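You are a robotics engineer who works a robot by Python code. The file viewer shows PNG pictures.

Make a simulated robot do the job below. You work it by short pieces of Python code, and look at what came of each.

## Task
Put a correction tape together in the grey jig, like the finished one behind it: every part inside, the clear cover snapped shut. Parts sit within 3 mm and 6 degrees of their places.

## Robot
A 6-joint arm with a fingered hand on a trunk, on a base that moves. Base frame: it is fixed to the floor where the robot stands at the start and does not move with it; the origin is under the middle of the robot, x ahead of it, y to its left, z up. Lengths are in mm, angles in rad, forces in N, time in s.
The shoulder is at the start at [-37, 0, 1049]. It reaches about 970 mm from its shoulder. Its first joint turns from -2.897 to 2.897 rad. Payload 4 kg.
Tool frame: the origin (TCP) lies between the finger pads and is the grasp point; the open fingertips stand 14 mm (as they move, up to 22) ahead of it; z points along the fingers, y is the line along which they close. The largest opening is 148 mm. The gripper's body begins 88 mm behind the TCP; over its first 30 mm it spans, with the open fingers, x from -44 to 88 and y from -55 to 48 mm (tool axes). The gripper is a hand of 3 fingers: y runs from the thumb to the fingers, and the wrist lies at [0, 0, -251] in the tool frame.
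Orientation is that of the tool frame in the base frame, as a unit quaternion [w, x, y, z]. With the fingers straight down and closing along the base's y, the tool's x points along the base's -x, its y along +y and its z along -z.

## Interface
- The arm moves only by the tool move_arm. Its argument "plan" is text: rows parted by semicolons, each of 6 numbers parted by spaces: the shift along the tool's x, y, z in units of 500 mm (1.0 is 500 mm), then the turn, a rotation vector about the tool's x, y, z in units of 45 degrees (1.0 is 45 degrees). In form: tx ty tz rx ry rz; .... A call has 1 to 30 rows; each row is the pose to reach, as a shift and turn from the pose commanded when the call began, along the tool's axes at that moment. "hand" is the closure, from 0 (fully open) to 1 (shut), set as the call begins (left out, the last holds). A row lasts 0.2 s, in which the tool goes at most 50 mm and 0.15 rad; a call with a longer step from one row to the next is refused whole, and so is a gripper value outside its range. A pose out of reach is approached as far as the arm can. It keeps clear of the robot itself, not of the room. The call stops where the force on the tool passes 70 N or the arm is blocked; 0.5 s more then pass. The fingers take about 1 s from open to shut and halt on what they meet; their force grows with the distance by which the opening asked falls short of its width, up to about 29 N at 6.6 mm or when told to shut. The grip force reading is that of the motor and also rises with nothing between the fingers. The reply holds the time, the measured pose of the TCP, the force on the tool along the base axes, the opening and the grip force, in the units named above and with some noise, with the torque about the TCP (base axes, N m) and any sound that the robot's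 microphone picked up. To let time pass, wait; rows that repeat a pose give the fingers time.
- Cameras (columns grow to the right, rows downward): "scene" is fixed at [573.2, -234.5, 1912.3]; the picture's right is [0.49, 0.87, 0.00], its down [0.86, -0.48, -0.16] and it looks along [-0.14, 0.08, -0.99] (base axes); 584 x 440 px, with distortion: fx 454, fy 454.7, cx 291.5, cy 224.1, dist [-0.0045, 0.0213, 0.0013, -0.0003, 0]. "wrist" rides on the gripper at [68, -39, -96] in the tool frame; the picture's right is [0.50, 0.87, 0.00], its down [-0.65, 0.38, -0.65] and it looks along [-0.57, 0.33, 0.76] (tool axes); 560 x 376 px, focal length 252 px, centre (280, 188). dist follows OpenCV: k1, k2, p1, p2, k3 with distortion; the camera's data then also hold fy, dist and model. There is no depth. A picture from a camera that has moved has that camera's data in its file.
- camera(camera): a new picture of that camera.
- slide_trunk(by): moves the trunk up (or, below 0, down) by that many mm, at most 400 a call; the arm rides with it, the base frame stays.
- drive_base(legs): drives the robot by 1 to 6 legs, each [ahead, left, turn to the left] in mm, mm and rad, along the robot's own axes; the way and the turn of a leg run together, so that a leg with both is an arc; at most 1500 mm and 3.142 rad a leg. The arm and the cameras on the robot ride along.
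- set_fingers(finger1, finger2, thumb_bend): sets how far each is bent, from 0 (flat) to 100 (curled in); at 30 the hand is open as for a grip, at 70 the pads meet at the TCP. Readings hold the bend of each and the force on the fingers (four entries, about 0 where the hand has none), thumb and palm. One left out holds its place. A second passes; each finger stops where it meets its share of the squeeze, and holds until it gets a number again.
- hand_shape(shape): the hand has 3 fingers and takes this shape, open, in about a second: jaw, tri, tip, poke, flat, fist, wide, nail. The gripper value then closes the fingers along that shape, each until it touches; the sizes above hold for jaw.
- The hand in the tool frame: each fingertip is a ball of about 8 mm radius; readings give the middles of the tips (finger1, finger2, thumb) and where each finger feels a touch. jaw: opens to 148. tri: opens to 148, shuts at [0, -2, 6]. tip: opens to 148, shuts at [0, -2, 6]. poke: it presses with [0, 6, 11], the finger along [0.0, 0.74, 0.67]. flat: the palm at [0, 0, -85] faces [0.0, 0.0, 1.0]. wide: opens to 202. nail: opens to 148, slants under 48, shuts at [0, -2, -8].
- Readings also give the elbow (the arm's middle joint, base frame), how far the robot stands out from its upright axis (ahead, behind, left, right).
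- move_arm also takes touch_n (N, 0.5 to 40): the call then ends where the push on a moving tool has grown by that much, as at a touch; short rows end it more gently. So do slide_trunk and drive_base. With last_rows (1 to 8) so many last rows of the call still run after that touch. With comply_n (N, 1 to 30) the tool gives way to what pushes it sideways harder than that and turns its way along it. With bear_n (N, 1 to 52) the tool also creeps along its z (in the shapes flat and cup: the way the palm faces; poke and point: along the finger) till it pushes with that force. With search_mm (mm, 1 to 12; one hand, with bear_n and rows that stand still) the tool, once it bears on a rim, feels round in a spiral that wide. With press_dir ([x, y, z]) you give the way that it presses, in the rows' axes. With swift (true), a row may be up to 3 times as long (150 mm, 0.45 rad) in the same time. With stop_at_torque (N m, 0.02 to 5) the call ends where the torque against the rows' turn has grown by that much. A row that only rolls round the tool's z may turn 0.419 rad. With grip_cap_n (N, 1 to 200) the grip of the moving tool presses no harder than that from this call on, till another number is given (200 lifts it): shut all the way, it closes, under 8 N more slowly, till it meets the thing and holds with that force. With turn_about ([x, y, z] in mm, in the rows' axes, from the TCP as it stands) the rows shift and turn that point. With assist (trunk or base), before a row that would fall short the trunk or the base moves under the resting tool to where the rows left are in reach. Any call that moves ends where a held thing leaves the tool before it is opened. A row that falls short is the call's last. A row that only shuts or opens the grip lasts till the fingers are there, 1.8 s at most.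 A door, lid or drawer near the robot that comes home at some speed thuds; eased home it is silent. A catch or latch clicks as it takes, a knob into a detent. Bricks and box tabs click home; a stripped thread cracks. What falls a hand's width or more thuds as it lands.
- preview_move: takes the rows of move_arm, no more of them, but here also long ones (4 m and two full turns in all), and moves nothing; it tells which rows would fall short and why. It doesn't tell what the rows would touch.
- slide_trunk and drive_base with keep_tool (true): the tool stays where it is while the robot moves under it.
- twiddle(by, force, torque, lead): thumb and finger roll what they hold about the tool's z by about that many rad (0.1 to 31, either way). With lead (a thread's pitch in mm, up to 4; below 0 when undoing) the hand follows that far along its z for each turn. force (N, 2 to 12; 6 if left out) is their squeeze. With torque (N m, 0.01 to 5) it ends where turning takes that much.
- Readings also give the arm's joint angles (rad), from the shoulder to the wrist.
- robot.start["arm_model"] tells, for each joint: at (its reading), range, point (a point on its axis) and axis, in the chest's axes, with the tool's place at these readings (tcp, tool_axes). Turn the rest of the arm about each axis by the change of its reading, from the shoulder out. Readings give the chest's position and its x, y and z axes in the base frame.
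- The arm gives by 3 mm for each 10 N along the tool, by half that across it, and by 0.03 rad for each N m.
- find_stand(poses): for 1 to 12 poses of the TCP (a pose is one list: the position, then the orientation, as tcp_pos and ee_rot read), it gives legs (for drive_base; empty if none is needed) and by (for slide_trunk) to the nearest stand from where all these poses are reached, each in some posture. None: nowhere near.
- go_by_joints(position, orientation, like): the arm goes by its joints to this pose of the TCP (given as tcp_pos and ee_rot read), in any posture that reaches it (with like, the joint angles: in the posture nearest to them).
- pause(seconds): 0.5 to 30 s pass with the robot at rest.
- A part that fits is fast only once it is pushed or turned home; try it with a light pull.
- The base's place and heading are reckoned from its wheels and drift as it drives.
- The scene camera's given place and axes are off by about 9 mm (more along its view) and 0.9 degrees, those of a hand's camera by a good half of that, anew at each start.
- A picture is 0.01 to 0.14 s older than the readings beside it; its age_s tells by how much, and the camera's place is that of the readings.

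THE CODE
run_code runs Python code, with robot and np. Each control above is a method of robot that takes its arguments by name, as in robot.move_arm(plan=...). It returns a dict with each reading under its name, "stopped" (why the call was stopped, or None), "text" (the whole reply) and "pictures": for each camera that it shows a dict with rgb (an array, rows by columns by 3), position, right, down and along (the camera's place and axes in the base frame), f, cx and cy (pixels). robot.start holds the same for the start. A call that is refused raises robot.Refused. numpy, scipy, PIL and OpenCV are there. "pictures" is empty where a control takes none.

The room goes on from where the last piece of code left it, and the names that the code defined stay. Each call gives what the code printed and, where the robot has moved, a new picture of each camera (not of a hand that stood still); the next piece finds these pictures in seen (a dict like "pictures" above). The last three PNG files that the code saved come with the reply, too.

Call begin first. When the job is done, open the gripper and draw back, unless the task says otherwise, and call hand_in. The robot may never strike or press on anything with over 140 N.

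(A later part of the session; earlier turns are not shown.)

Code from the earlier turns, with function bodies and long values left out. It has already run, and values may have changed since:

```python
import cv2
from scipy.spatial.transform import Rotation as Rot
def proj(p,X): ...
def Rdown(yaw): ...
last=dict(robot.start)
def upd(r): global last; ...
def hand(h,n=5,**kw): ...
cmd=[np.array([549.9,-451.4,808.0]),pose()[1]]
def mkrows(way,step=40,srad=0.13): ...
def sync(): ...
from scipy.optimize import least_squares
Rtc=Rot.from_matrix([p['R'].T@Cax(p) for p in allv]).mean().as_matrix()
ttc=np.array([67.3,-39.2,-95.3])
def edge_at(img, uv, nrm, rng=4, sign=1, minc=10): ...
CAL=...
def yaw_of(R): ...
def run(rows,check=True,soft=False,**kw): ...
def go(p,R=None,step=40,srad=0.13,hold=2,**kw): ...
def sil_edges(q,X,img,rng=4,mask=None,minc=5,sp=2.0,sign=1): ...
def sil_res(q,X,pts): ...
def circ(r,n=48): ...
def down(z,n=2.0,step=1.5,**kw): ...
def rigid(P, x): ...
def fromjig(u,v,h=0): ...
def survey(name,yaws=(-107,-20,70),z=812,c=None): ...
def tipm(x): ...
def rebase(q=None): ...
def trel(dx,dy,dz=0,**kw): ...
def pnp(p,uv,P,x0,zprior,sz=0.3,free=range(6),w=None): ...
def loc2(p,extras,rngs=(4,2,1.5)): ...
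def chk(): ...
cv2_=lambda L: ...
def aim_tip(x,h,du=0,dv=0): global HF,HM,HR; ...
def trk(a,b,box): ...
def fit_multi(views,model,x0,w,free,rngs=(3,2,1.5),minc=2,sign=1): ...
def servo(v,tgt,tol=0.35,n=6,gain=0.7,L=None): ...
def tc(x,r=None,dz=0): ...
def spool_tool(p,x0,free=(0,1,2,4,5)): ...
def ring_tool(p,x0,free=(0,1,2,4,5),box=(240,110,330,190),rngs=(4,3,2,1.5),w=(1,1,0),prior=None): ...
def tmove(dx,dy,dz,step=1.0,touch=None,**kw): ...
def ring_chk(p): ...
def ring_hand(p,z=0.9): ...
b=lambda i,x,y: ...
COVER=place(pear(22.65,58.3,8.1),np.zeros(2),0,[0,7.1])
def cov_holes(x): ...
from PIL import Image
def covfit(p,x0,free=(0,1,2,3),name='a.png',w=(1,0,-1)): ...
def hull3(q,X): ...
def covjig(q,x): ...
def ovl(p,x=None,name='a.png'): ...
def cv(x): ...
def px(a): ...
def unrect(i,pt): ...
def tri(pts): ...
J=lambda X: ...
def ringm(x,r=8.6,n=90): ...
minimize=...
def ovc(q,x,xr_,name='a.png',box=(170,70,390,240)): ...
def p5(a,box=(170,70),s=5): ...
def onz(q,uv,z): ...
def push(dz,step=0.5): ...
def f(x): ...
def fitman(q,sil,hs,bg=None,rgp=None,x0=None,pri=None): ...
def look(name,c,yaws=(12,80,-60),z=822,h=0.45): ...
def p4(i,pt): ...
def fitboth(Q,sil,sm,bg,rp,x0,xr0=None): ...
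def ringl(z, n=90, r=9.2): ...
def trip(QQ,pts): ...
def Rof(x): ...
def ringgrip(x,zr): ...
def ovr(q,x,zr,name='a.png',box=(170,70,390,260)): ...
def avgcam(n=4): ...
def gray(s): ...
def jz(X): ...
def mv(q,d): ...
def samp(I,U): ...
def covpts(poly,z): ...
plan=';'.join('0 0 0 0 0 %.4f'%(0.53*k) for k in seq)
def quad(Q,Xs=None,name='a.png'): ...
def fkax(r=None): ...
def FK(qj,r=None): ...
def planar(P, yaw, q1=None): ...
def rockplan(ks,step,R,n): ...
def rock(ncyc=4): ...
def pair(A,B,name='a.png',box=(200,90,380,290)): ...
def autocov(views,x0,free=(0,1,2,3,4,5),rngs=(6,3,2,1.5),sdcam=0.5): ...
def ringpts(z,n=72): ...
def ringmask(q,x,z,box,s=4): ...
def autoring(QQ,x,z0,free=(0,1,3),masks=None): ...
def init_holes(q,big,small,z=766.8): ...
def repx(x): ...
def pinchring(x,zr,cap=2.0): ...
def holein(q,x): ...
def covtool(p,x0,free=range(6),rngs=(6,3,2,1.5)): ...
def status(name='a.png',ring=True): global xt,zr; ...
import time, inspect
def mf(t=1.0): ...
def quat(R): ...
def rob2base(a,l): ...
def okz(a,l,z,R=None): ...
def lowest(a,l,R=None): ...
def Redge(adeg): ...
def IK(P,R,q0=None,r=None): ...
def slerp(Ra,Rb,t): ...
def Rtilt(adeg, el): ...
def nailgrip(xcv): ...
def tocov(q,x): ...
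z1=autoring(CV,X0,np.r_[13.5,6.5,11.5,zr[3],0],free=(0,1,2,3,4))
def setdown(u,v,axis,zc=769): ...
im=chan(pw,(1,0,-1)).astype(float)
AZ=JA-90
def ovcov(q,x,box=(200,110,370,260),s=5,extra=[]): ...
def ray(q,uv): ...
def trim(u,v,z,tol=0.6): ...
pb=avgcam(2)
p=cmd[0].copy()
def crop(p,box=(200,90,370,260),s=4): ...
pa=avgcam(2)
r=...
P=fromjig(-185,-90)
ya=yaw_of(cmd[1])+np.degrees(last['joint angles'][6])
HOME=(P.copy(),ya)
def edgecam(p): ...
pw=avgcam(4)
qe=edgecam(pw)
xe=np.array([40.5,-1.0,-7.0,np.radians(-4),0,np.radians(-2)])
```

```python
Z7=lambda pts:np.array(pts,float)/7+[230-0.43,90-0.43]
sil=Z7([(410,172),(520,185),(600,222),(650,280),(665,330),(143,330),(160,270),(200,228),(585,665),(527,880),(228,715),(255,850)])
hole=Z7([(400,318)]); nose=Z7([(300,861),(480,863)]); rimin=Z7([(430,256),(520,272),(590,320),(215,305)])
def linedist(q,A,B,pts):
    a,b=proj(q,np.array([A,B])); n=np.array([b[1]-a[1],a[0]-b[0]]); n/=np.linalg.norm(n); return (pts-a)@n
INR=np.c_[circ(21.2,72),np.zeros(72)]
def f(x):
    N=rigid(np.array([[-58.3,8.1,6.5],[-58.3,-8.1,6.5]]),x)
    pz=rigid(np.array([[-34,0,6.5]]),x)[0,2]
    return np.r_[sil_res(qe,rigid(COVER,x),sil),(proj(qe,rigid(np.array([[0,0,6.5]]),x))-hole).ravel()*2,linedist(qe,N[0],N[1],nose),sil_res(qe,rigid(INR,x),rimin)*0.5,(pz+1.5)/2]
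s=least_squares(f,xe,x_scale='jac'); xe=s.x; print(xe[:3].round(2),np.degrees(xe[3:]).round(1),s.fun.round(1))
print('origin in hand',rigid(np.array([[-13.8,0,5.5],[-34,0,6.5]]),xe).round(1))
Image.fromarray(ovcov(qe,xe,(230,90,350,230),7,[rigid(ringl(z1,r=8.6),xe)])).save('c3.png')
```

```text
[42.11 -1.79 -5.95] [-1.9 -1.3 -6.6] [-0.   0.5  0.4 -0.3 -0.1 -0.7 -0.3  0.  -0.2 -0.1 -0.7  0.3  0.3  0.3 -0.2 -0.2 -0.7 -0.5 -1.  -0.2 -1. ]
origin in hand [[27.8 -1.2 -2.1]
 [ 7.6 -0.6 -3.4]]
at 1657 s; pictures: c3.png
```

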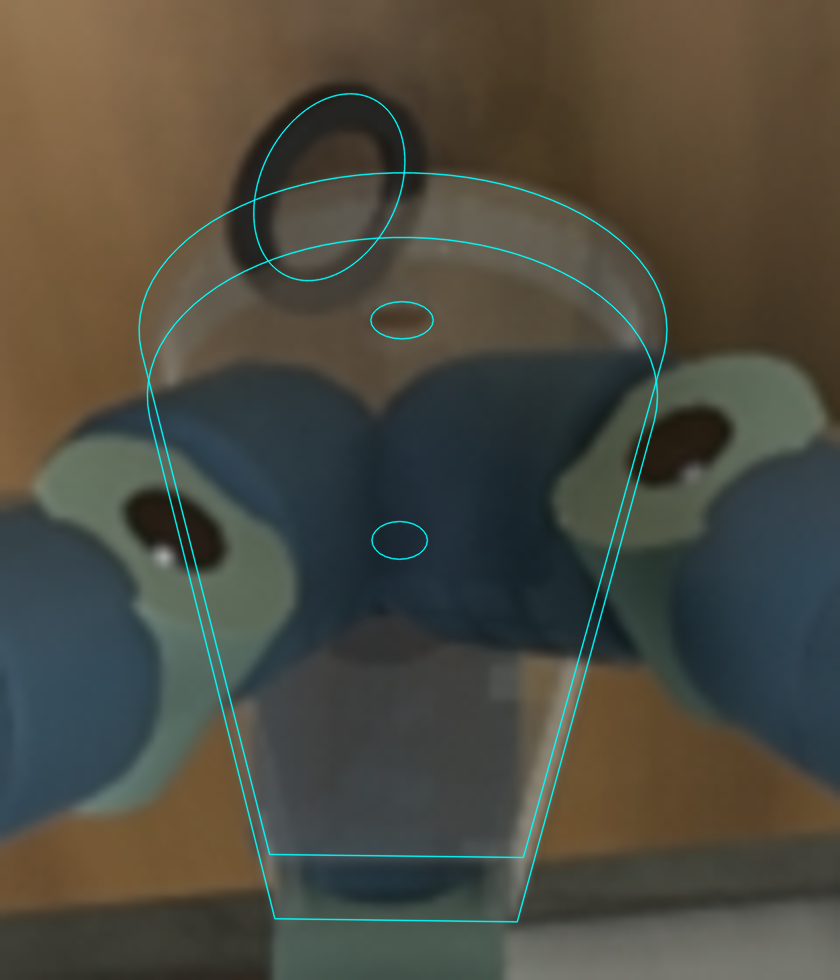

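```python
ks=[1,2,3,4,5,4,3,2,1,0,-1,-2,-3,-4,-5,-4,-3,-2,-1,0,1,2,3,4,5,4,3,2,1,0]
def spinplan(sg=1,st=0.447): return ';'.join('0 0 0 0 0 %.4f'%(sg*k*st/(np.pi/4)) for k in ks)
SP=dict(t=0.)
def spin(n):
    for i in range(n):
        r=upd(robot.move_arm(plan=spinplan(1 if i%2==0 else -1),swift=True)); SP['t']+=6
        if r['stopped']: print(r['text']); sync(); return False
    return True
HIST=[(0,pw)]
t0=time.time(); spin(5); print(time.time()-t0,last['time_s'],last['tcp_pos'],last['joint angles'],last['fingertips'])
pw=avgcam(4); HIST.append((SP['t'],pw))
Image.fromarray(np.hstack([crop(x[1],(230,90,350,230),7) for x in HIST[-2:]])).save('c4.png')
```

```text
26.21023416519165 1689.1 [368.4, -589.1, 831.5] [0.552, 0.48, 0.0, 1.834, 0.152, 0.677, 0.003] [[6.4, 2.9, 4.8], [-7.4, 3.8, 5.8], [-0.6, -7.0, 4.3]]
at 1690 s; pictures: scene, wrist, c4.png
```

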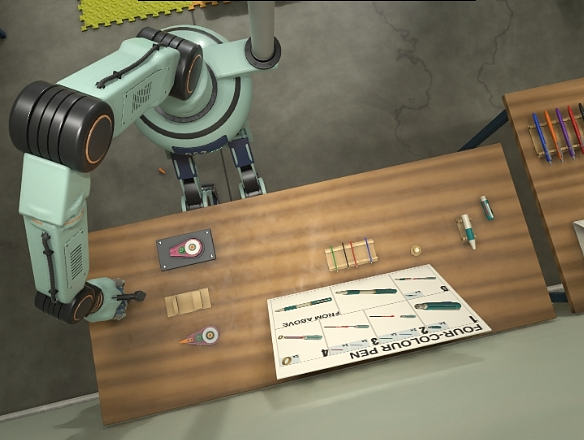

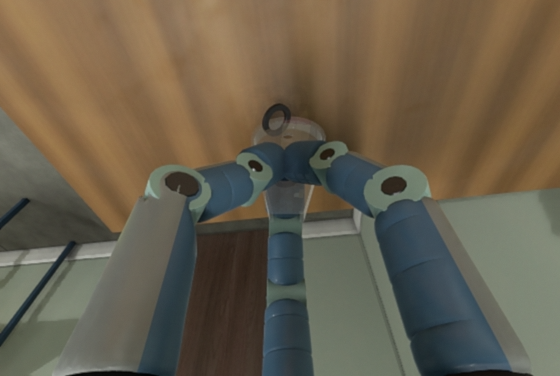

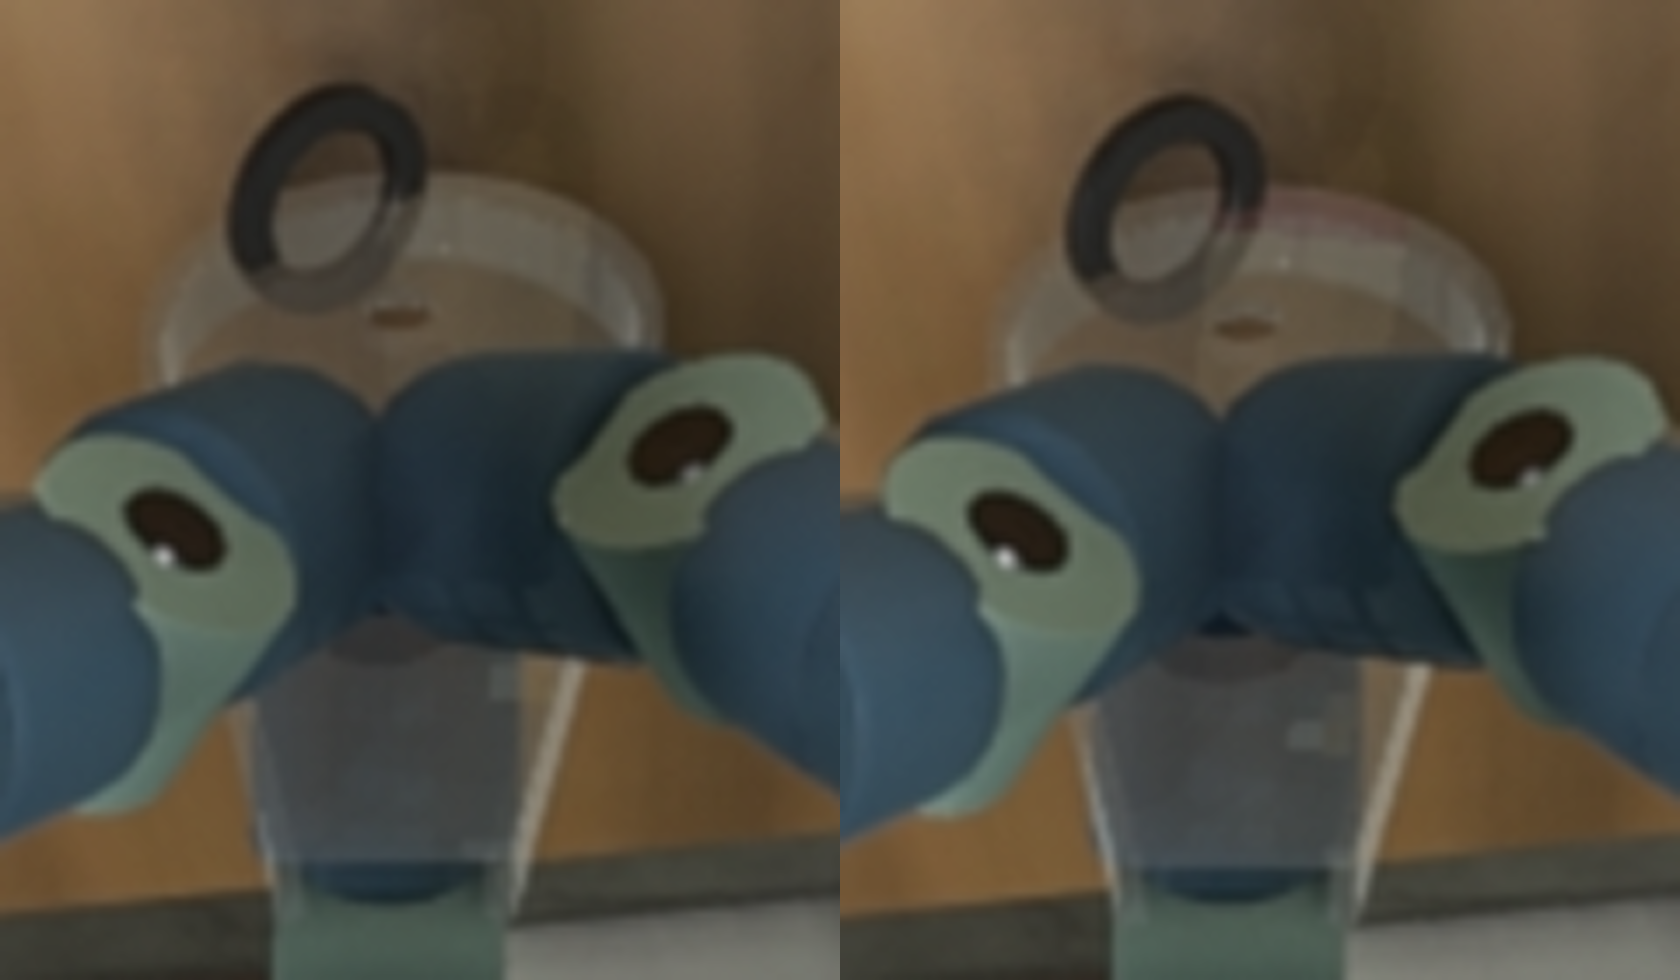

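```python
print(last['finger forces'],last.get('touch'),last['gripper_force'])
def ringpts(z,n=72):
    P=[ringl(z,n,r)+t*np.array([np.cos(z[3])*np.cos(z[4]),np.sin(z[3])*np.cos(z[4]),np.sin(z[4])]) for r,t in((7.4,-1.35),(7.4,1.35),(10.1,1.35),(10.1,-1.35))]
    return np.stack(P,1)
def fingm(p,d=2):
    im=cv2.GaussianBlur(p['rgb'].astype(np.float32),(0,0),0.7); m=((im[...,2]-im[...,0]>9)|(im[...,1]-im[...,0]>5)).astype(np.uint8)
    return cv2.dilate(m,np.ones((2*d+1,2*d+1),np.uint8))
def ringfit(p,q,x,z0,free=(0,1,3)):
    z=np.array(z0,float); free=list(free); c=proj(q,rigid(z[None,:3]+[0,0,2],x))[0].astype(int); box=np.array([c[0]-28,c[1]-28,c[0]+28,c[1]+28])
    g=p['rgb'][box[1]:box[3],box[0]:box[2],0].astype(float); w=fingm(p,1)[box[1]:box[3],box[0]:box[2]]==0
    lo=np.percentile(g[w],4); dk=np.clip((lo*1.75-g)/(lo*0.55),0,1); sc=np.array([1,1,1,.1,.1])[free]
    def cost(y):
        zz=z.copy(); zz[free]+=y*sc; return np.sum(((ringmask(q,x,zz,box)-dk)*w)**2)
    s=minimize(cost,np.zeros(len(free)),method='Nelder-Mead',options=dict(initial_simplex=np.vstack([np.zeros(len(free)),1.0*np.eye(len(free))]),xatol=0.02,fatol=0.02)); z[free]+=s.x*sc
    return z,s.fun
def covfit(p,x0):
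    q=edgecam(p); x=np.array(x0,float); im=p['rgbf']; S=100*(im[...,0]-im[...,2])/(im.sum(2)+10); Lg=im[...,0]
    M=fingm(p,2)|cv2.dilate((im[...,0]<48).astype(np.uint8),np.ones((5,5),np.uint8))
    for rng in (3,2,1.5):
        E=sil_edges(q,rigid(COVER,x),S,rng,M,1.0,1.5,1)
        Eh=sil_edges(q,rigid(np.c_[circ(2.7,24),np.full(24,6.5)],x),-S,rng,M,0.7,1.0,1)
        N=rigid(np.c_[np.full(9,-58.3),np.linspace(-4,4,9),np.full(9,6.5)],x); U=proj(q,N); d=U[-1]-U[0]; n=np.array([-d[1],d[0]])/np.linalg.norm(d); n*=np.sign(n[1])
        o=edge_at(-Lg,U,np.tile(n,(9,1)),rng+1,1,1.5); En=(U+o[:,None]*n)[~np.isnan(o)]
        def f(x):
            N=rigid(np.array([[-58.3,8.1,6.5],[-58.3,-8.1,6.5]]),x); H=rigid(np.c_[circ(2.7,24),np.full(24,6.5)],x)
            a,b=rigid(np.array([[-30,0,6.5],[-40,0,6.5]]),x); pz=a[2]+(5.5-a[0])*(b[2]-a[2])/(b[0]-a[0])
            hc=(Eh.mean(0)-proj(q,H).mean(0)) if len(Eh)>8 else np.zeros(2)
            return np.r_[sil_res(q,rigid(COVER,x),E)/.4,sil_res(q,H,Eh)/1.0,linedist(q,N[0],N[1],En)/.4,(pz+2.5)/0.3,x[4]/0.03]
        s=least_squares(f,x,loss='cauchy',x_scale='jac'); x=s.x
    return x,q,(len(E),len(Eh),len(En),round(float(np.median(np.abs(s.fun))*.4),2))
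def track(p,name=None,free=(0,1,3)):
    global xe,ze
    xe,q,inf=covfit(p,xe); ze,c=ringfit(p,q,xe,ze,free); O=rigid(np.array([[-13.8,0,5.5]]),xe)[0]
    print('t %d origin %s beta %.1f roll %.1f tilt %.1f %s | ring %s az %.0f el %.0f r %.1f at %.0f cost %.0f'%(SP['t'],O.round(1),-np.degrees(xe[3]),np.degrees(xe[4]),np.degrees(xe[5]),inf,ze[:3].round(1),np.degrees(ze[3]),np.degrees(ze[4]),np.hypot(*ze[:2]),np.degrees(np.arctan2(ze[1],ze[0])),c))
    P=ringpts(ze); return ovcov(q,xe,(230,90,350,230),6,[rigid(P[:,k],xe) for k in (1,3)])
ze=z1.copy(); ze[4]=0
ims=[track(HIST[0][1],free=(0,1,2,3)),track(HIST[1][1],free=(0,1,2,3))]
Image.fromarray(np.clip(np.hstack(ims)*1.4,0,255).astype(np.uint8)).save('c5.png')
```

```text
[0.0, 6.4, 0.0, 0.1, 0.0, 0.1] [None, [-3.9, 1.1, 5.6], None] 7.6
t 30 origin [28.6 -1.3 -2.6] beta 2.1 roll -3.8 tilt -7.2 (85, 23, 9, 0.13) | ring [13.4  6.5  9.8] az 40 el 0 r 14.9 at 26 cost 13
t 30 origin [27.9 -1.8 -3.1] beta 2.6 roll -2.6 tilt -6.2 (88, 20, 9, 0.11) | ring [13.6  7.5  9.8] az 40 el 0 r 15.5 at 29 cost 13
at 1690 s; pictures: c5.png
```

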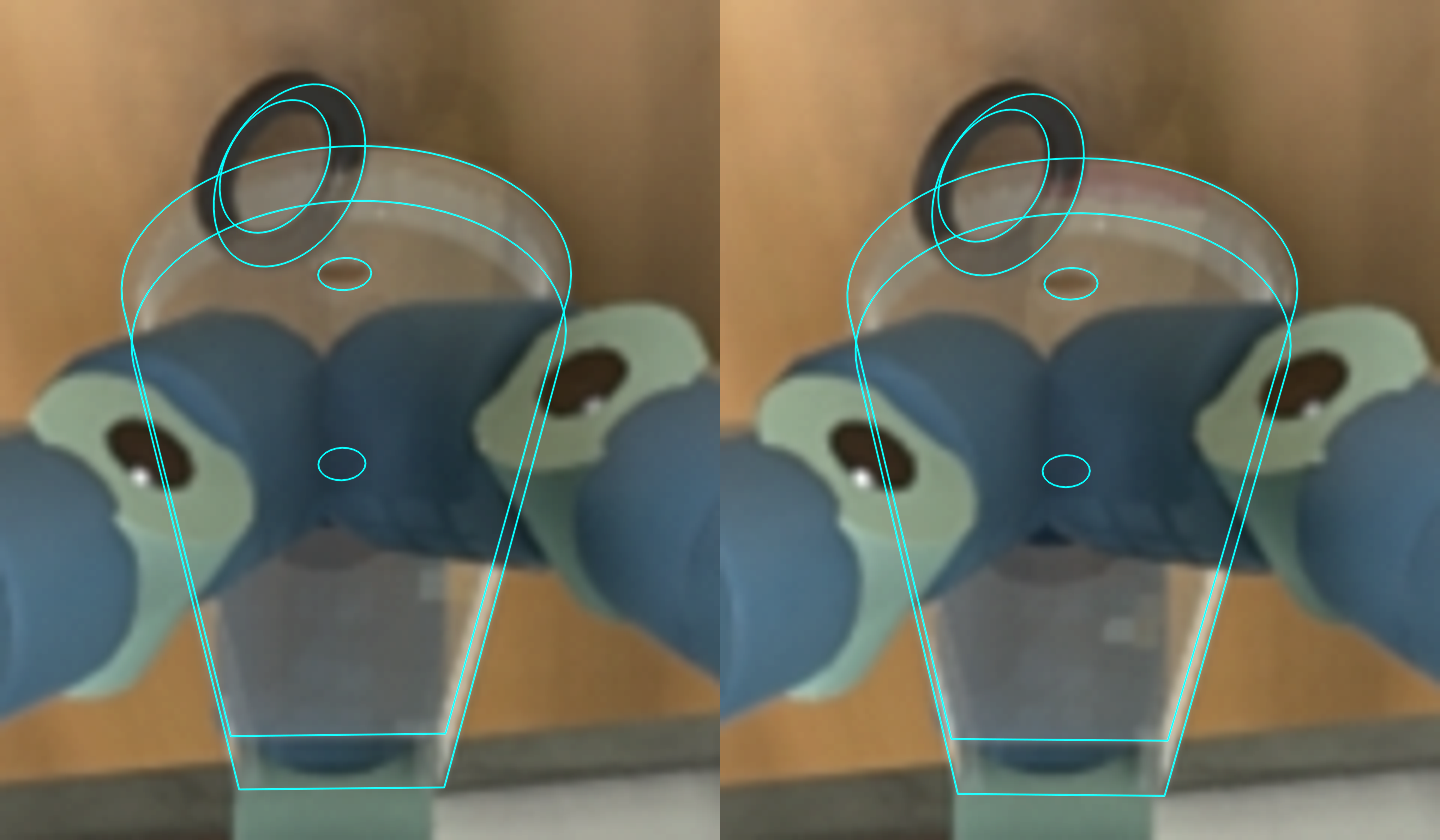

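```python
def swing(sg,ncyc=5,amp=0.145):
    P=HOME[0]+[15,13,30]; _,_,AX,PT=FK(last['joint angles']); rad=np.degrees(np.arctan2(P[1]-PT[1][1],P[0]-PT[1][0]))
    ya=rad+150 if sg>0 else rad-30
    go(P,step=20); 
    for y in np.linspace(HOME[1],ya,3)[1:]: go(P,y,srad=0.145,hold=0)
    qj=np.array(last['joint angles'],float); p0,R0,AX,PT=FK(qj); ax=AX[0]; c=PT[0]
    rows=[]
    for k in [0.5,1,0.5,-0.5,-1,-0.5][:]*0+([1/3,1,1/3,-1/3,-1,-1/3]*ncyc)[:29]+[0]:
        Q=Rot.from_rotvec(ax*amp*k).as_matrix(); p=c+Q@(cmd[0]-c); R=Q@cmd[1]
        rows.append(np.r_[cmd[1].T@(p-cmd[0])/500,Rot.from_matrix(cmd[1].T@R).as_rotvec()/(np.pi/4)])
    r=run(rows)
    for y in np.linspace(ya,HOME[1],3)[1:]: go(P,y,srad=0.145,hold=0)
    go(HOME[0],HOME[1],step=20)
swing(+1)
pw=avgcam(3); im=track(pw); Image.fromarray(np.clip(im*1.4,0,255).astype(np.uint8)).save('c6.png'); print(last['finger forces'],last['fingertips'])
```

```text
Traceback (most recent call last):
  File "code206", line 14, in <module>
    swing(+1)
    ~~~~~^^^^
  File "code206", line 11, in swing
    r=run(rows)
  File "code26", line 12, in run
    r=upd(robot.move_arm(plan=plan,**kw))
          ~~~~~~~~~~~~~~^^^^^^^^^^^^^^^^
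Refused: row 2 steps farther than a row can; nothing moved
at 1695 s; pictures: scene, wrist
```

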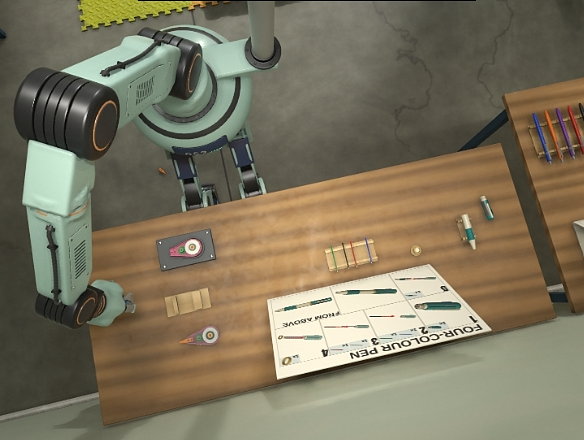

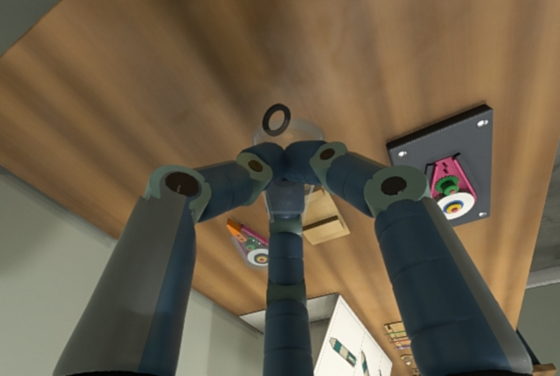

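```python
def roll_to(P,ya):
    y0=HOME[1]-np.degrees(last['joint angles'][6]); n=max(1,int(np.ceil(abs(ya-y0)/100)))
    for y in np.linspace(y0,ya,n+1)[1:]: go(P,y,srad=0.145,hold=1)
def swing(sg,ncyc=5,amp=0.145):
    P=HOME[0]+[15,13,30]; _,_,AX,PT=FK(last['joint angles']); rad=np.degrees(np.arctan2(P[1]-PT[1][1],P[0]-PT[1][0]))
    ya=rad+150 if sg>0 else rad-30
    go(P,step=20); roll_to(P,ya)
    qj=np.array(last['joint angles'],float); p0,R0,AX,PT=FK(qj); ax=AX[0]; c=PT[0]
    rows=[]
    for k in ([1/3,1,1/3,-1/3,-1,-1/3]*ncyc)[:29]+[0]:
        Q=Rot.from_rotvec(ax*amp*k).as_matrix(); p=c+Q@(cmd[0]-c); R=Q@cmd[1]
        rows.append(np.r_[cmd[1].T@(p-cmd[0])/500,Rot.from_matrix(cmd[1].T@R).as_rotvec()/(np.pi/4)])
    r=run(rows,swift=True)
    roll_to(P,HOME[1]); go(HOME[0],HOME[1],step=20)
swing(+1)
pw=avgcam(3); im=track(pw); Image.fromarray(np.clip(im*1.4,0,255).astype(np.uint8)).save('c6.png'); print(last['finger forces'],last['fingertips'],last['joint angles'])
```

```text
t 30 origin [28.1 -1.1 -3.4] beta 2.5 roll -3.1 tilt -6.0 (88, 23, 9, 0.13) | ring [13.7  7.3  9.8] az 40 el 0 r 15.5 at 28 cost 14
[0.0, 6.5, 0.0, 0.1, 0.0, 0.0] [[6.4, 2.9, 4.8], [-7.4, 3.8, 5.8], [-0.6, -7.0, 4.3]] [0.55, 0.482, 0.0, 1.829, 0.145, 0.684, 0.005]
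at 1709 s; pictures: scene, wrist, c6.png
```

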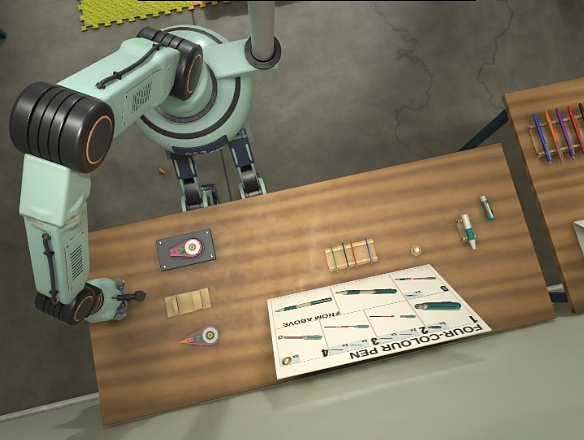

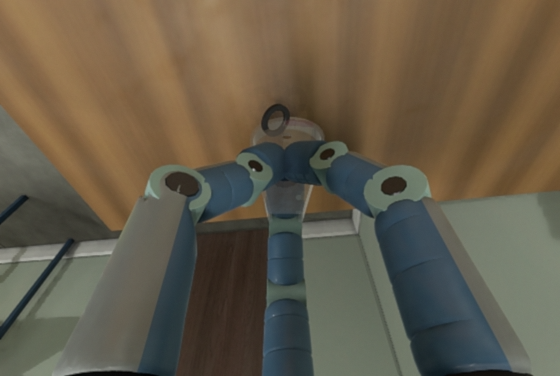

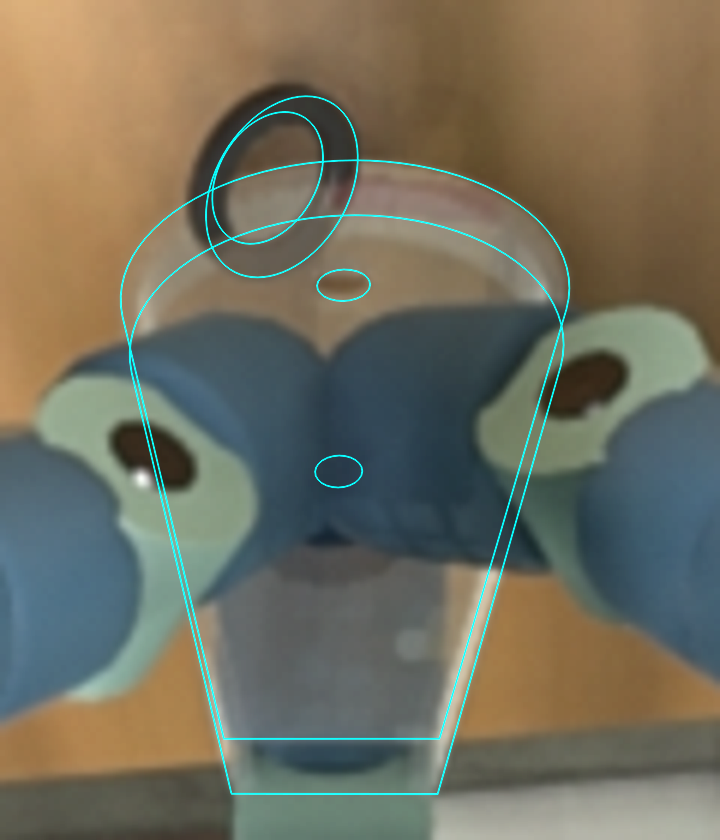

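```python
def swing(sg,ncalls=1,amp=0.145):
    P=HOME[0]+[15,13,30]; _,_,AX,PT=FK(last['joint angles']); rad=np.degrees(np.arctan2(P[1]-PT[1][1],P[0]-PT[1][0]))
    ya=rad+150 if sg>0 else rad-30
    go(P,step=20); roll_to(P,ya)
    qj=np.array(last['joint angles'],float); p0,R0,AX,PT=FK(qj); ax=AX[0]; c=PT[0]
    rows=[]
    for k in ([1/3,1,1/3,-1/3,-1,-1/3]*5)[:29]+[0]:
        Q=Rot.from_rotvec(ax*amp*k).as_matrix(); p=c+Q@(cmd[0]-c); R=Q@cmd[1]
        rows.append(np.r_[cmd[1].T@(p-cmd[0])/500,Rot.from_matrix(cmd[1].T@R).as_rotvec()/(np.pi/4)])
    for i in range(ncalls): r=run(rows,swift=True)
    roll_to(P,HOME[1]); go(HOME[0],HOME[1],step=20)
def oy(): return rigid(np.array([[-13.8,0,5.5]]),xe)[0]
def snap(free=(0,1,3)):
    global pw
    pw=avgcam(3); HIST.append((SP['t'],pw)); return np.clip(track(pw,free=free)*1.4,0,255).astype(np.uint8)
NF=[0]
def show_(ims):
    NF[0]+=1; Image.fromarray(np.hstack(ims)).save('s%d.png'%(NF[0]%7))
swing(+1,2); ims=[snap()]
for k in range(2):
    if not spin(10): break
    ims.append(snap()); print(last['finger forces'],last['fingertips'])
show_(ims)
```

```text
t 30 origin [28.   0.  -3.3] beta 2.5 roll -2.8 tilt -5.6 (86, 23, 9, 0.13) | ring [13.5  7.4  9.8] az 40 el 0 r 15.4 at 29 cost 14
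t 90 origin [27.4 -0.3 -4.2] beta 3.4 roll -1.9 tilt -3.4 (84, 17, 9, 0.1) | ring [13.5  9.2  9.8] az 40 el 0 r 16.3 at 34 cost 16
[0.1, 5.6, 0.0, 0.1, 0.0, 0.0] [[6.4, 2.9, 4.8], [-6.0, 3.5, 4.9], [-0.6, -7.0, 4.3]]
t 150 origin [27.5 -0.4 -4.3] beta 3.4 roll -1.5 tilt -3.3 (84, 16, 9, 0.11) | ring [13.3 10.9  9.8] az 38 el 0 r 17.2 at 39 cost 13
[0.0, 5.7, 0.1, 0.0, 0.0, 0.1] [[6.4, 2.9, 4.8], [-6.0, 3.5, 4.9], [-0.6, -7.0, 4.3]]
at 1865 s; pictures: scene, wrist
```

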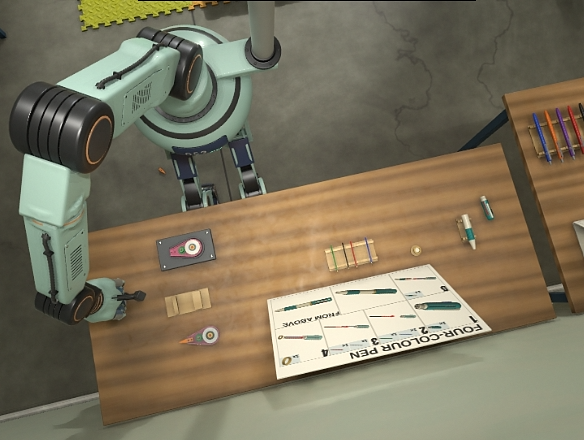

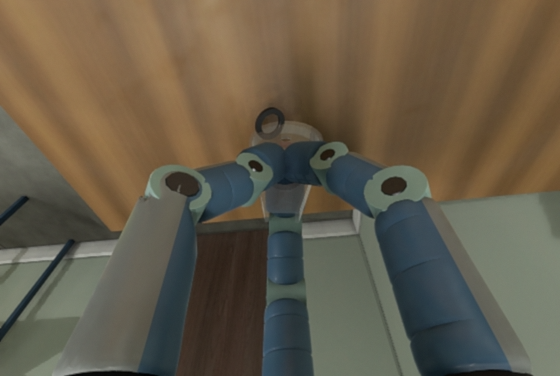

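```python
def show_(ims):
    NF[0]+=1; im=np.hstack(ims)
    if im.shape[1]>1950: im=cv2.resize(im,None,fx=1950/im.shape[1],fy=1950/im.shape[1],interpolation=cv2.INTER_AREA)
    Image.fromarray(im).save('s%d.png'%(NF[0]%7))
def session(n,per=10,y0=0.15,tol=0.6):
    ims=[]
    for k in range(n):
        d=y0-oy()[1]
        if abs(d)>tol: swing(np.sign(d),max(1,min(3,int(round(abs(d)/0.65)))))
        if not spin(per): break
        ims.append(snap())
        if abs(oy()[0]-X00)>2.5 or abs(oy()[1])>2.5: print('moved in hand'); break
    print(last['finger forces'],last['fingertips'],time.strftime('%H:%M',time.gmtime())); show_(ims[-2:]+[np.clip(crop(pw,(230,90,350,230),6)*1.4,0,255).astype(np.uint8)])
X00=oy()[0]
session(2)
```

```text
t 210 origin [27.2 -0.2 -4.2] beta 3.2 roll -1.2 tilt -3.3 (82, 18, 9, 0.1) | ring [12.8 11.   9.8] az 38 el 0 r 16.9 at 41 cost 15
t 270 origin [27.2 -0.1 -4.2] beta 3.1 roll -1.3 tilt -3.3 (85, 21, 9, 0.09) | ring [12.6 11.1  9.8] az 38 el 0 r 16.8 at 42 cost 13
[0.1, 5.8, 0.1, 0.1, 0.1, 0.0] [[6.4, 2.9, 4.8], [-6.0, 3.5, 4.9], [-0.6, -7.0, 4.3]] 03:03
at 1996 s; pictures: scene, wrist, s2.png
```

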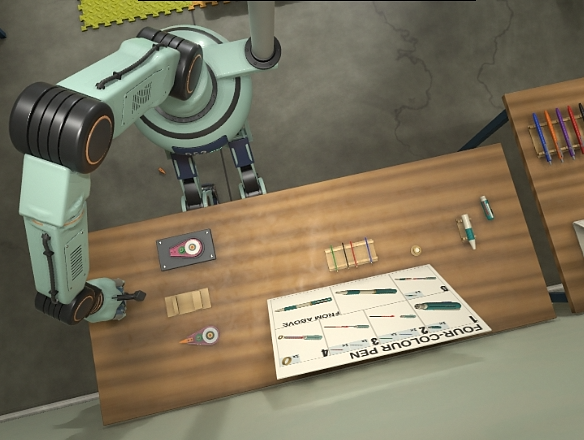

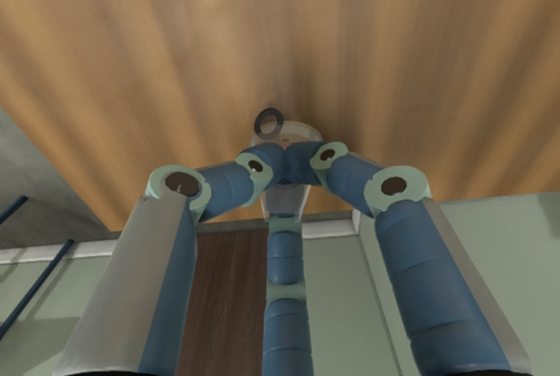

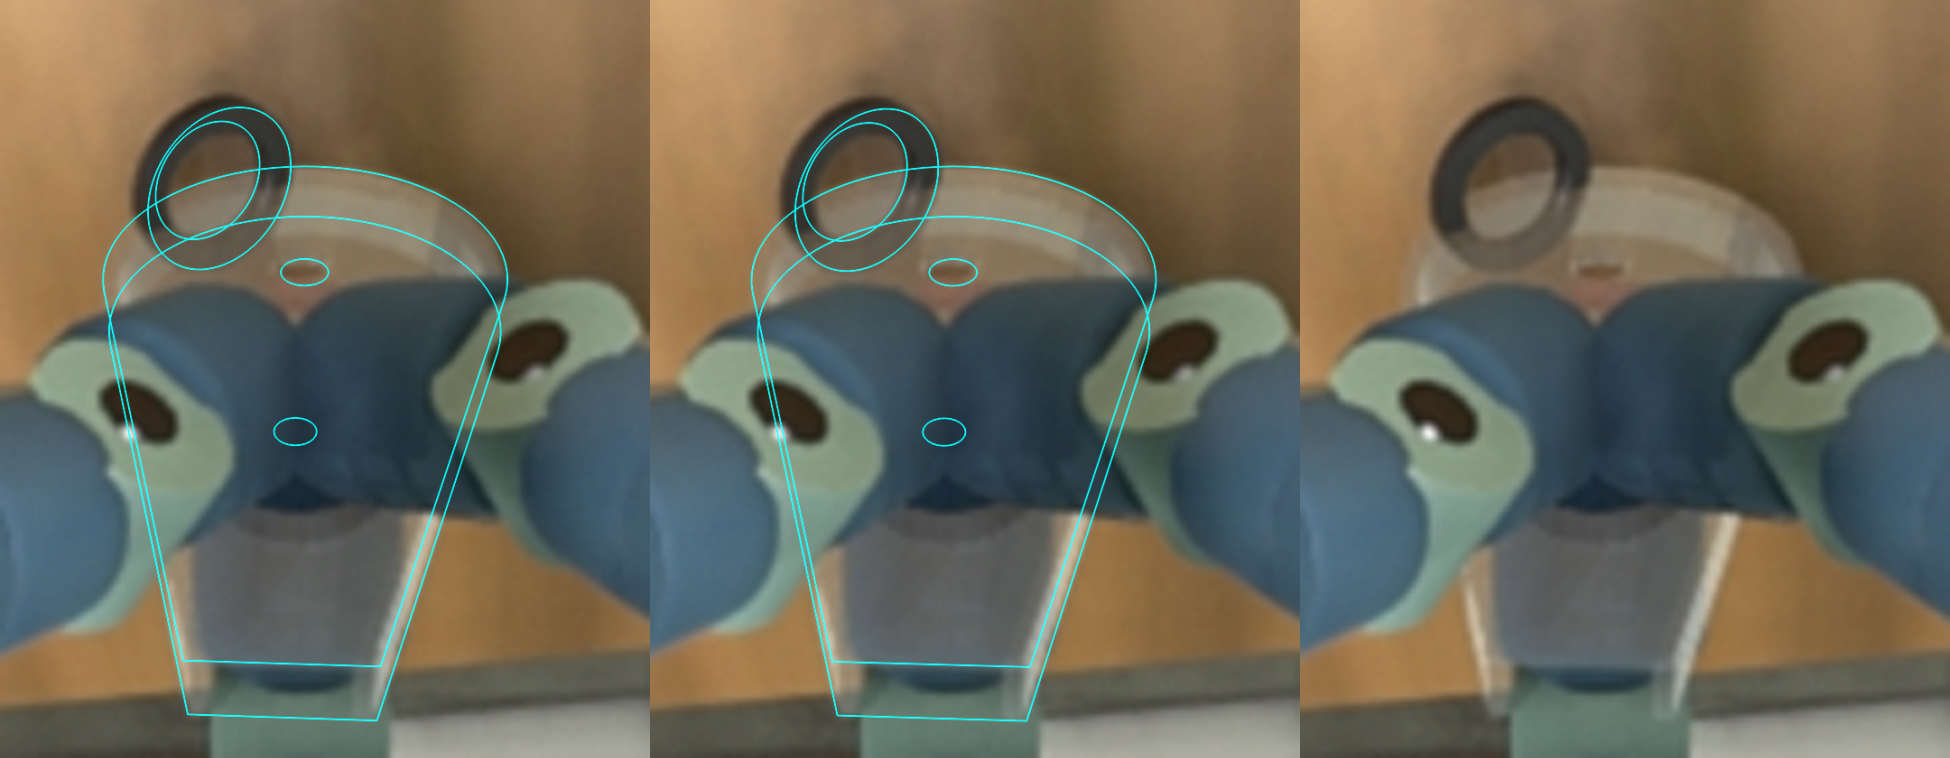

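```python
session(4)
```

```text
t 330 origin [27.1  0.1 -4.2] beta 3.0 roll -1.2 tilt -3.3 (84, 18, 9, 0.1) | ring [12.2 11.2  9.8] az 37 el 0 r 16.6 at 42 cost 15
t 390 origin [27.   0.3 -4.2] beta 2.8 roll -1.2 tilt -3.4 (83, 21, 9, 0.1) | ring [11.8 11.3  9.8] az 37 el 0 r 16.3 at 44 cost 14
t 450 origin [27.   0.5 -4.2] beta 2.8 roll -0.9 tilt -3.4 (83, 17, 9, 0.1) | ring [11.4 11.5  9.8] az 36 el 0 r 16.2 at 45 cost 12
t 510 origin [26.8  0.8 -4.1] beta 2.7 roll -1.2 tilt -3.3 (82, 23, 9, 0.12) | ring [11.1 11.5  9.8] az 37 el 0 r 15.9 at 46 cost 15
[0.0, 5.8, 0.0, 0.0, 0.0, 0.0] [[6.4, 2.9, 4.8], [-6.0, 3.5, 4.9], [-0.6, -7.0, 4.3]] 03:06
at 2256 s; pictures: scene, wrist, s3.png
```

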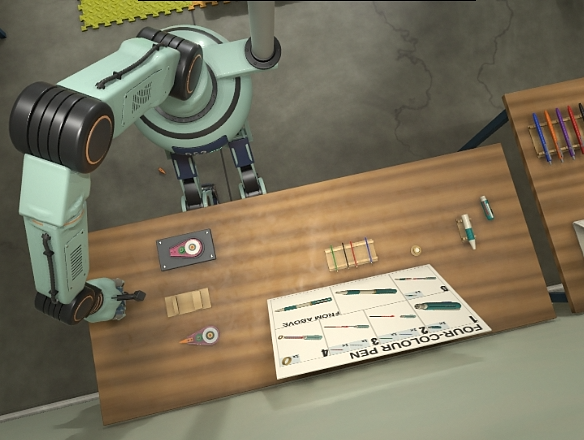

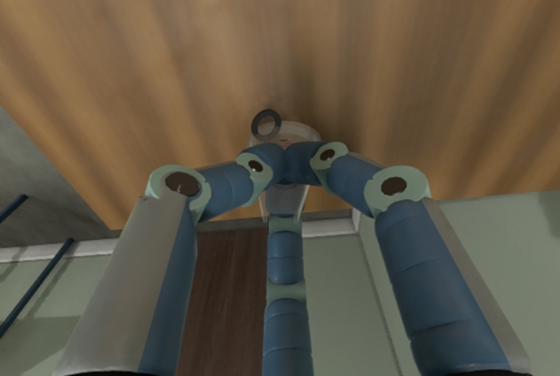

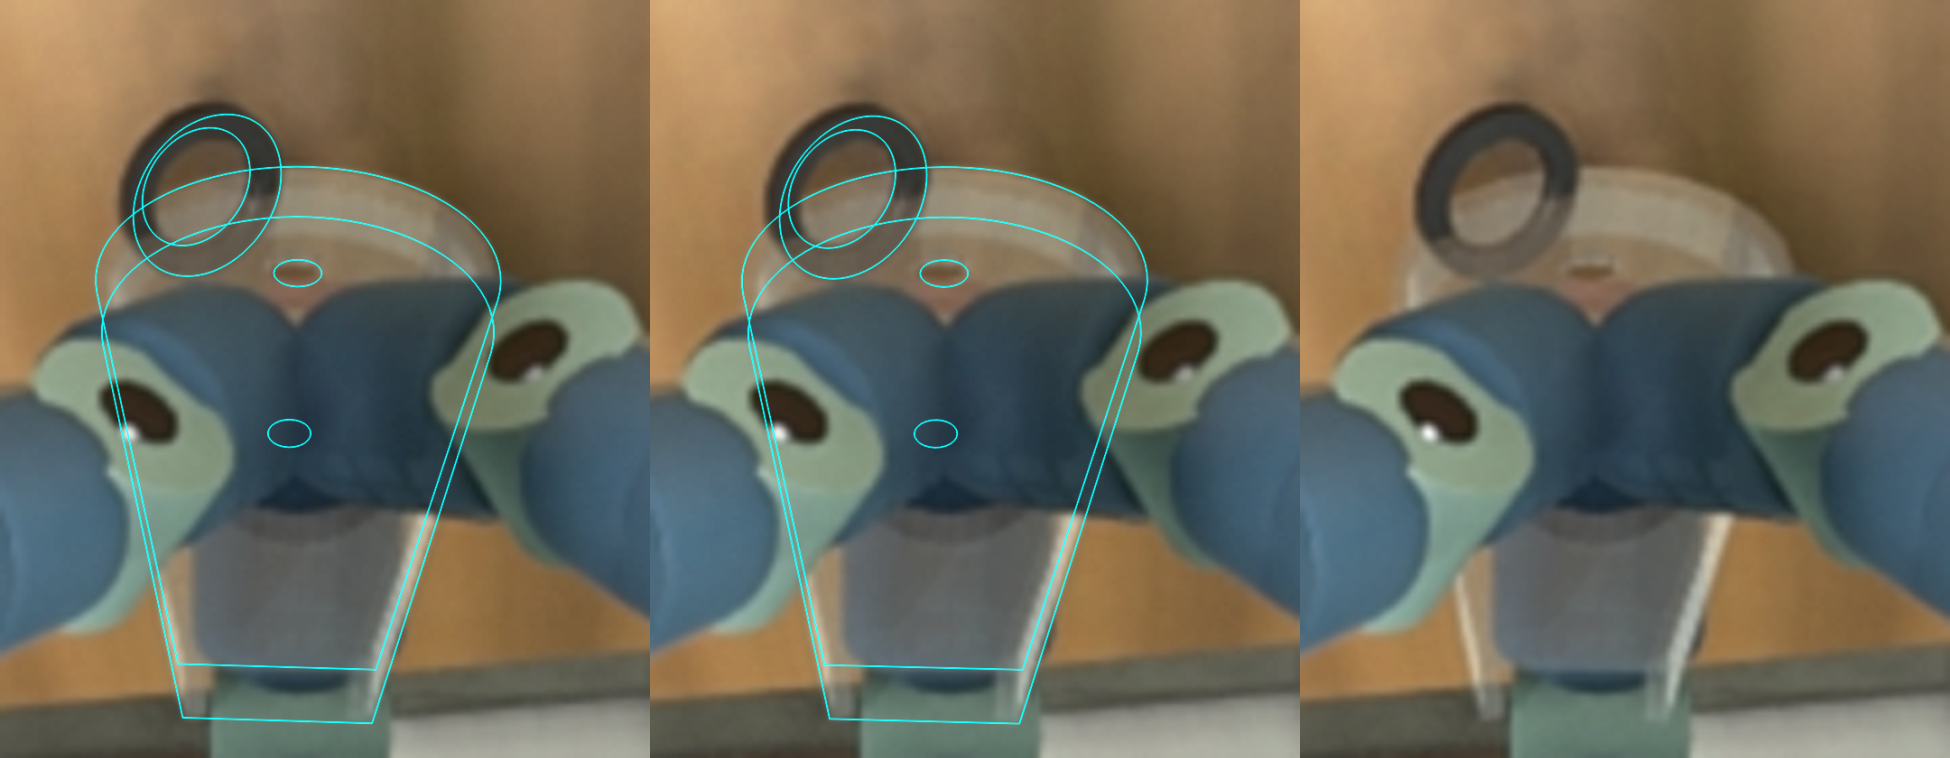

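```python
qj=list(last['joint angles'])
for j7 in (2.6,-2.6,0.0):
    ya=HOME[1]-np.degrees(j7); t=last['time_s']; l=qj[:6]+[j7]
    try:
        r=upd(robot.go_by_joints(position=[float(v) for v in HOME[0]],orientation=quat(Rdown(ya)),like=l)); print(r['time_s']-t,r['joint angles'],r['stopped'])
    except robot.Refused as e: print('refused',e); break
sync(); go(HOME[0],HOME[1]); show_([snap()])
```

```text
3.0 [0.55, 0.478, 0.0, 1.836, 0.152, 0.679, 2.597] None
5.300000000000182 [0.548, 0.482, 0.0, 1.829, 0.147, 0.686, -2.592] None
3.0 [0.548, 0.48, 0.0, 1.833, 0.145, 0.682, 0.009] None
t 510 origin [26.7  0.9 -4. ] beta 2.6 roll -1.3 tilt -3.3 (82, 22, 9, 0.12) | ring [11.2 11.3  9.8] az 36 el 0 r 15.9 at 45 cost 13
at 2268 s; pictures: scene, wrist, s4.png
```

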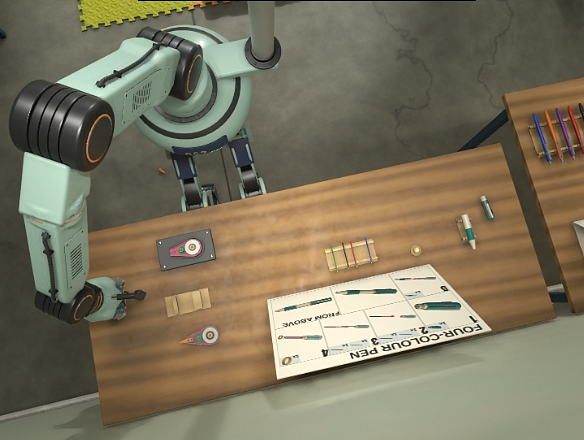

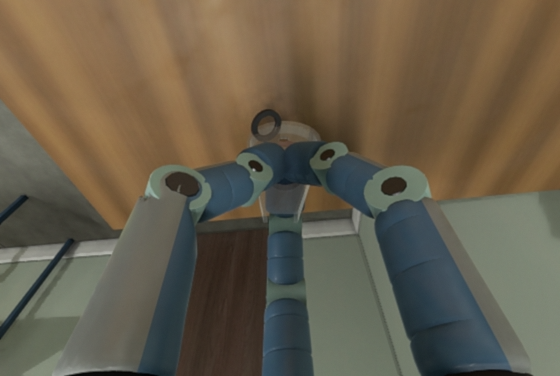

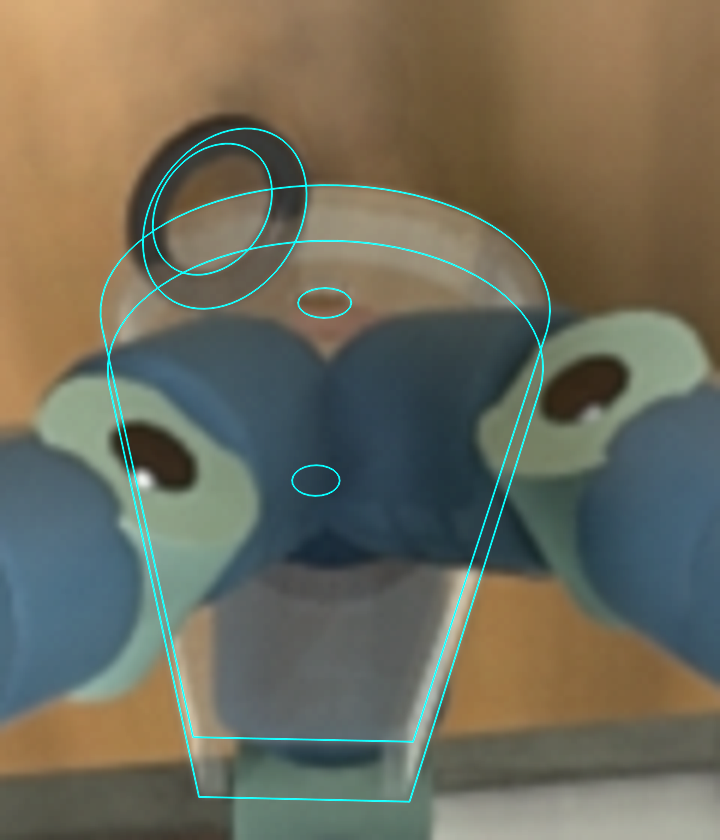

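```python
def hR(): return cmd[1]@Redge(0).T     # columns: a, n, up of the hand in the base frame
def lean_press(gam,depth,axis=2,step=0.8,fmax=14):
    H=hR(); Rl=Rot.from_rotvec(H[:,axis]*np.radians(gam)).as_matrix()@cmd[1]
    Hl=Rl@Redge(0).T; X=rigid(COVER,xe)@Hl.T; low=X[np.argmin(X[:,2])]
    P=HOME[0].copy(); P[2]=760.4-low[2]+4; print('n side dz %.2f up dz %.2f'%(Hl[2,1],Hl[2,2]),'touch expected',P[2]-4)
    go(HOME[0]+[0,0,3],Rl,srad=0.08); go(P,Rl,step=4)
    down(P[2]-10,1.5,0.6); z0=cmd[0][2]
    while z0-cmd[0][2]<depth:
        p=cmd[0].copy(); p[2]-=1.6; r=run(mkrows([(p,cmd[1])],step)+mkrows([(p,cmd[1])],step)[-1:]*2,soft=True); print('  ',r['tcp_pos'],r['mean force'],r['finger forces'])
        if np.linalg.norm(r['mean force'])>fmax or r['stopped']: break
    p=cmd[0].copy(); p[2]=HOME[0][2]+3; go(p,step=2); go(HOME[0]+[0,0,3],HOME[1],srad=0.08); go(HOME[0],HOME[1])
H=hR(); print(H.round(2))
lean_press(-15,5)
pw=avgcam(3); show_([np.clip(crop(pw,(230,90,350,230),6)*1.4,0,255).astype(np.uint8)])
```

```text
[[ 0.   -0.91  0.42]
 [ 0.    0.42  0.91]
 [-1.   -0.    0.  ]]
n side dz -0.26 up dz 0.00 touch expected 822.4200869881967
down: [367.9, -588.0, 820.4] [-0.3, 0.2, 1.1] stopped in row 15: the force on the tool changed by as much as was asked; the commanded pose now lies on the row's line, as far along as the tool got
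   [366.5, -587.1, 821.1] [-0.46, 0.61, 4.53] [0.0, 6.6, 0.0, 0.0, 0.0, 0.0]
   [367.0, -587.3, 821.0] [-0.95, 1.05, 4.92] [0.1, 6.7, 0.1, 0.0, 0.0, 0.0]
   [368.1, -588.4, 816.1] [-0.92, 0.27, 4.59] [0.0, 7.5, 0.1, 0.1, 0.1, 0.0]
   [366.6, -587.9, 813.4] [0.11, -0.12, 0.02] [5.6, 9.7, 0.0, 0.0, 4.6, 0.0]
at 2284 s; pictures: scene, wrist, s5.png
```

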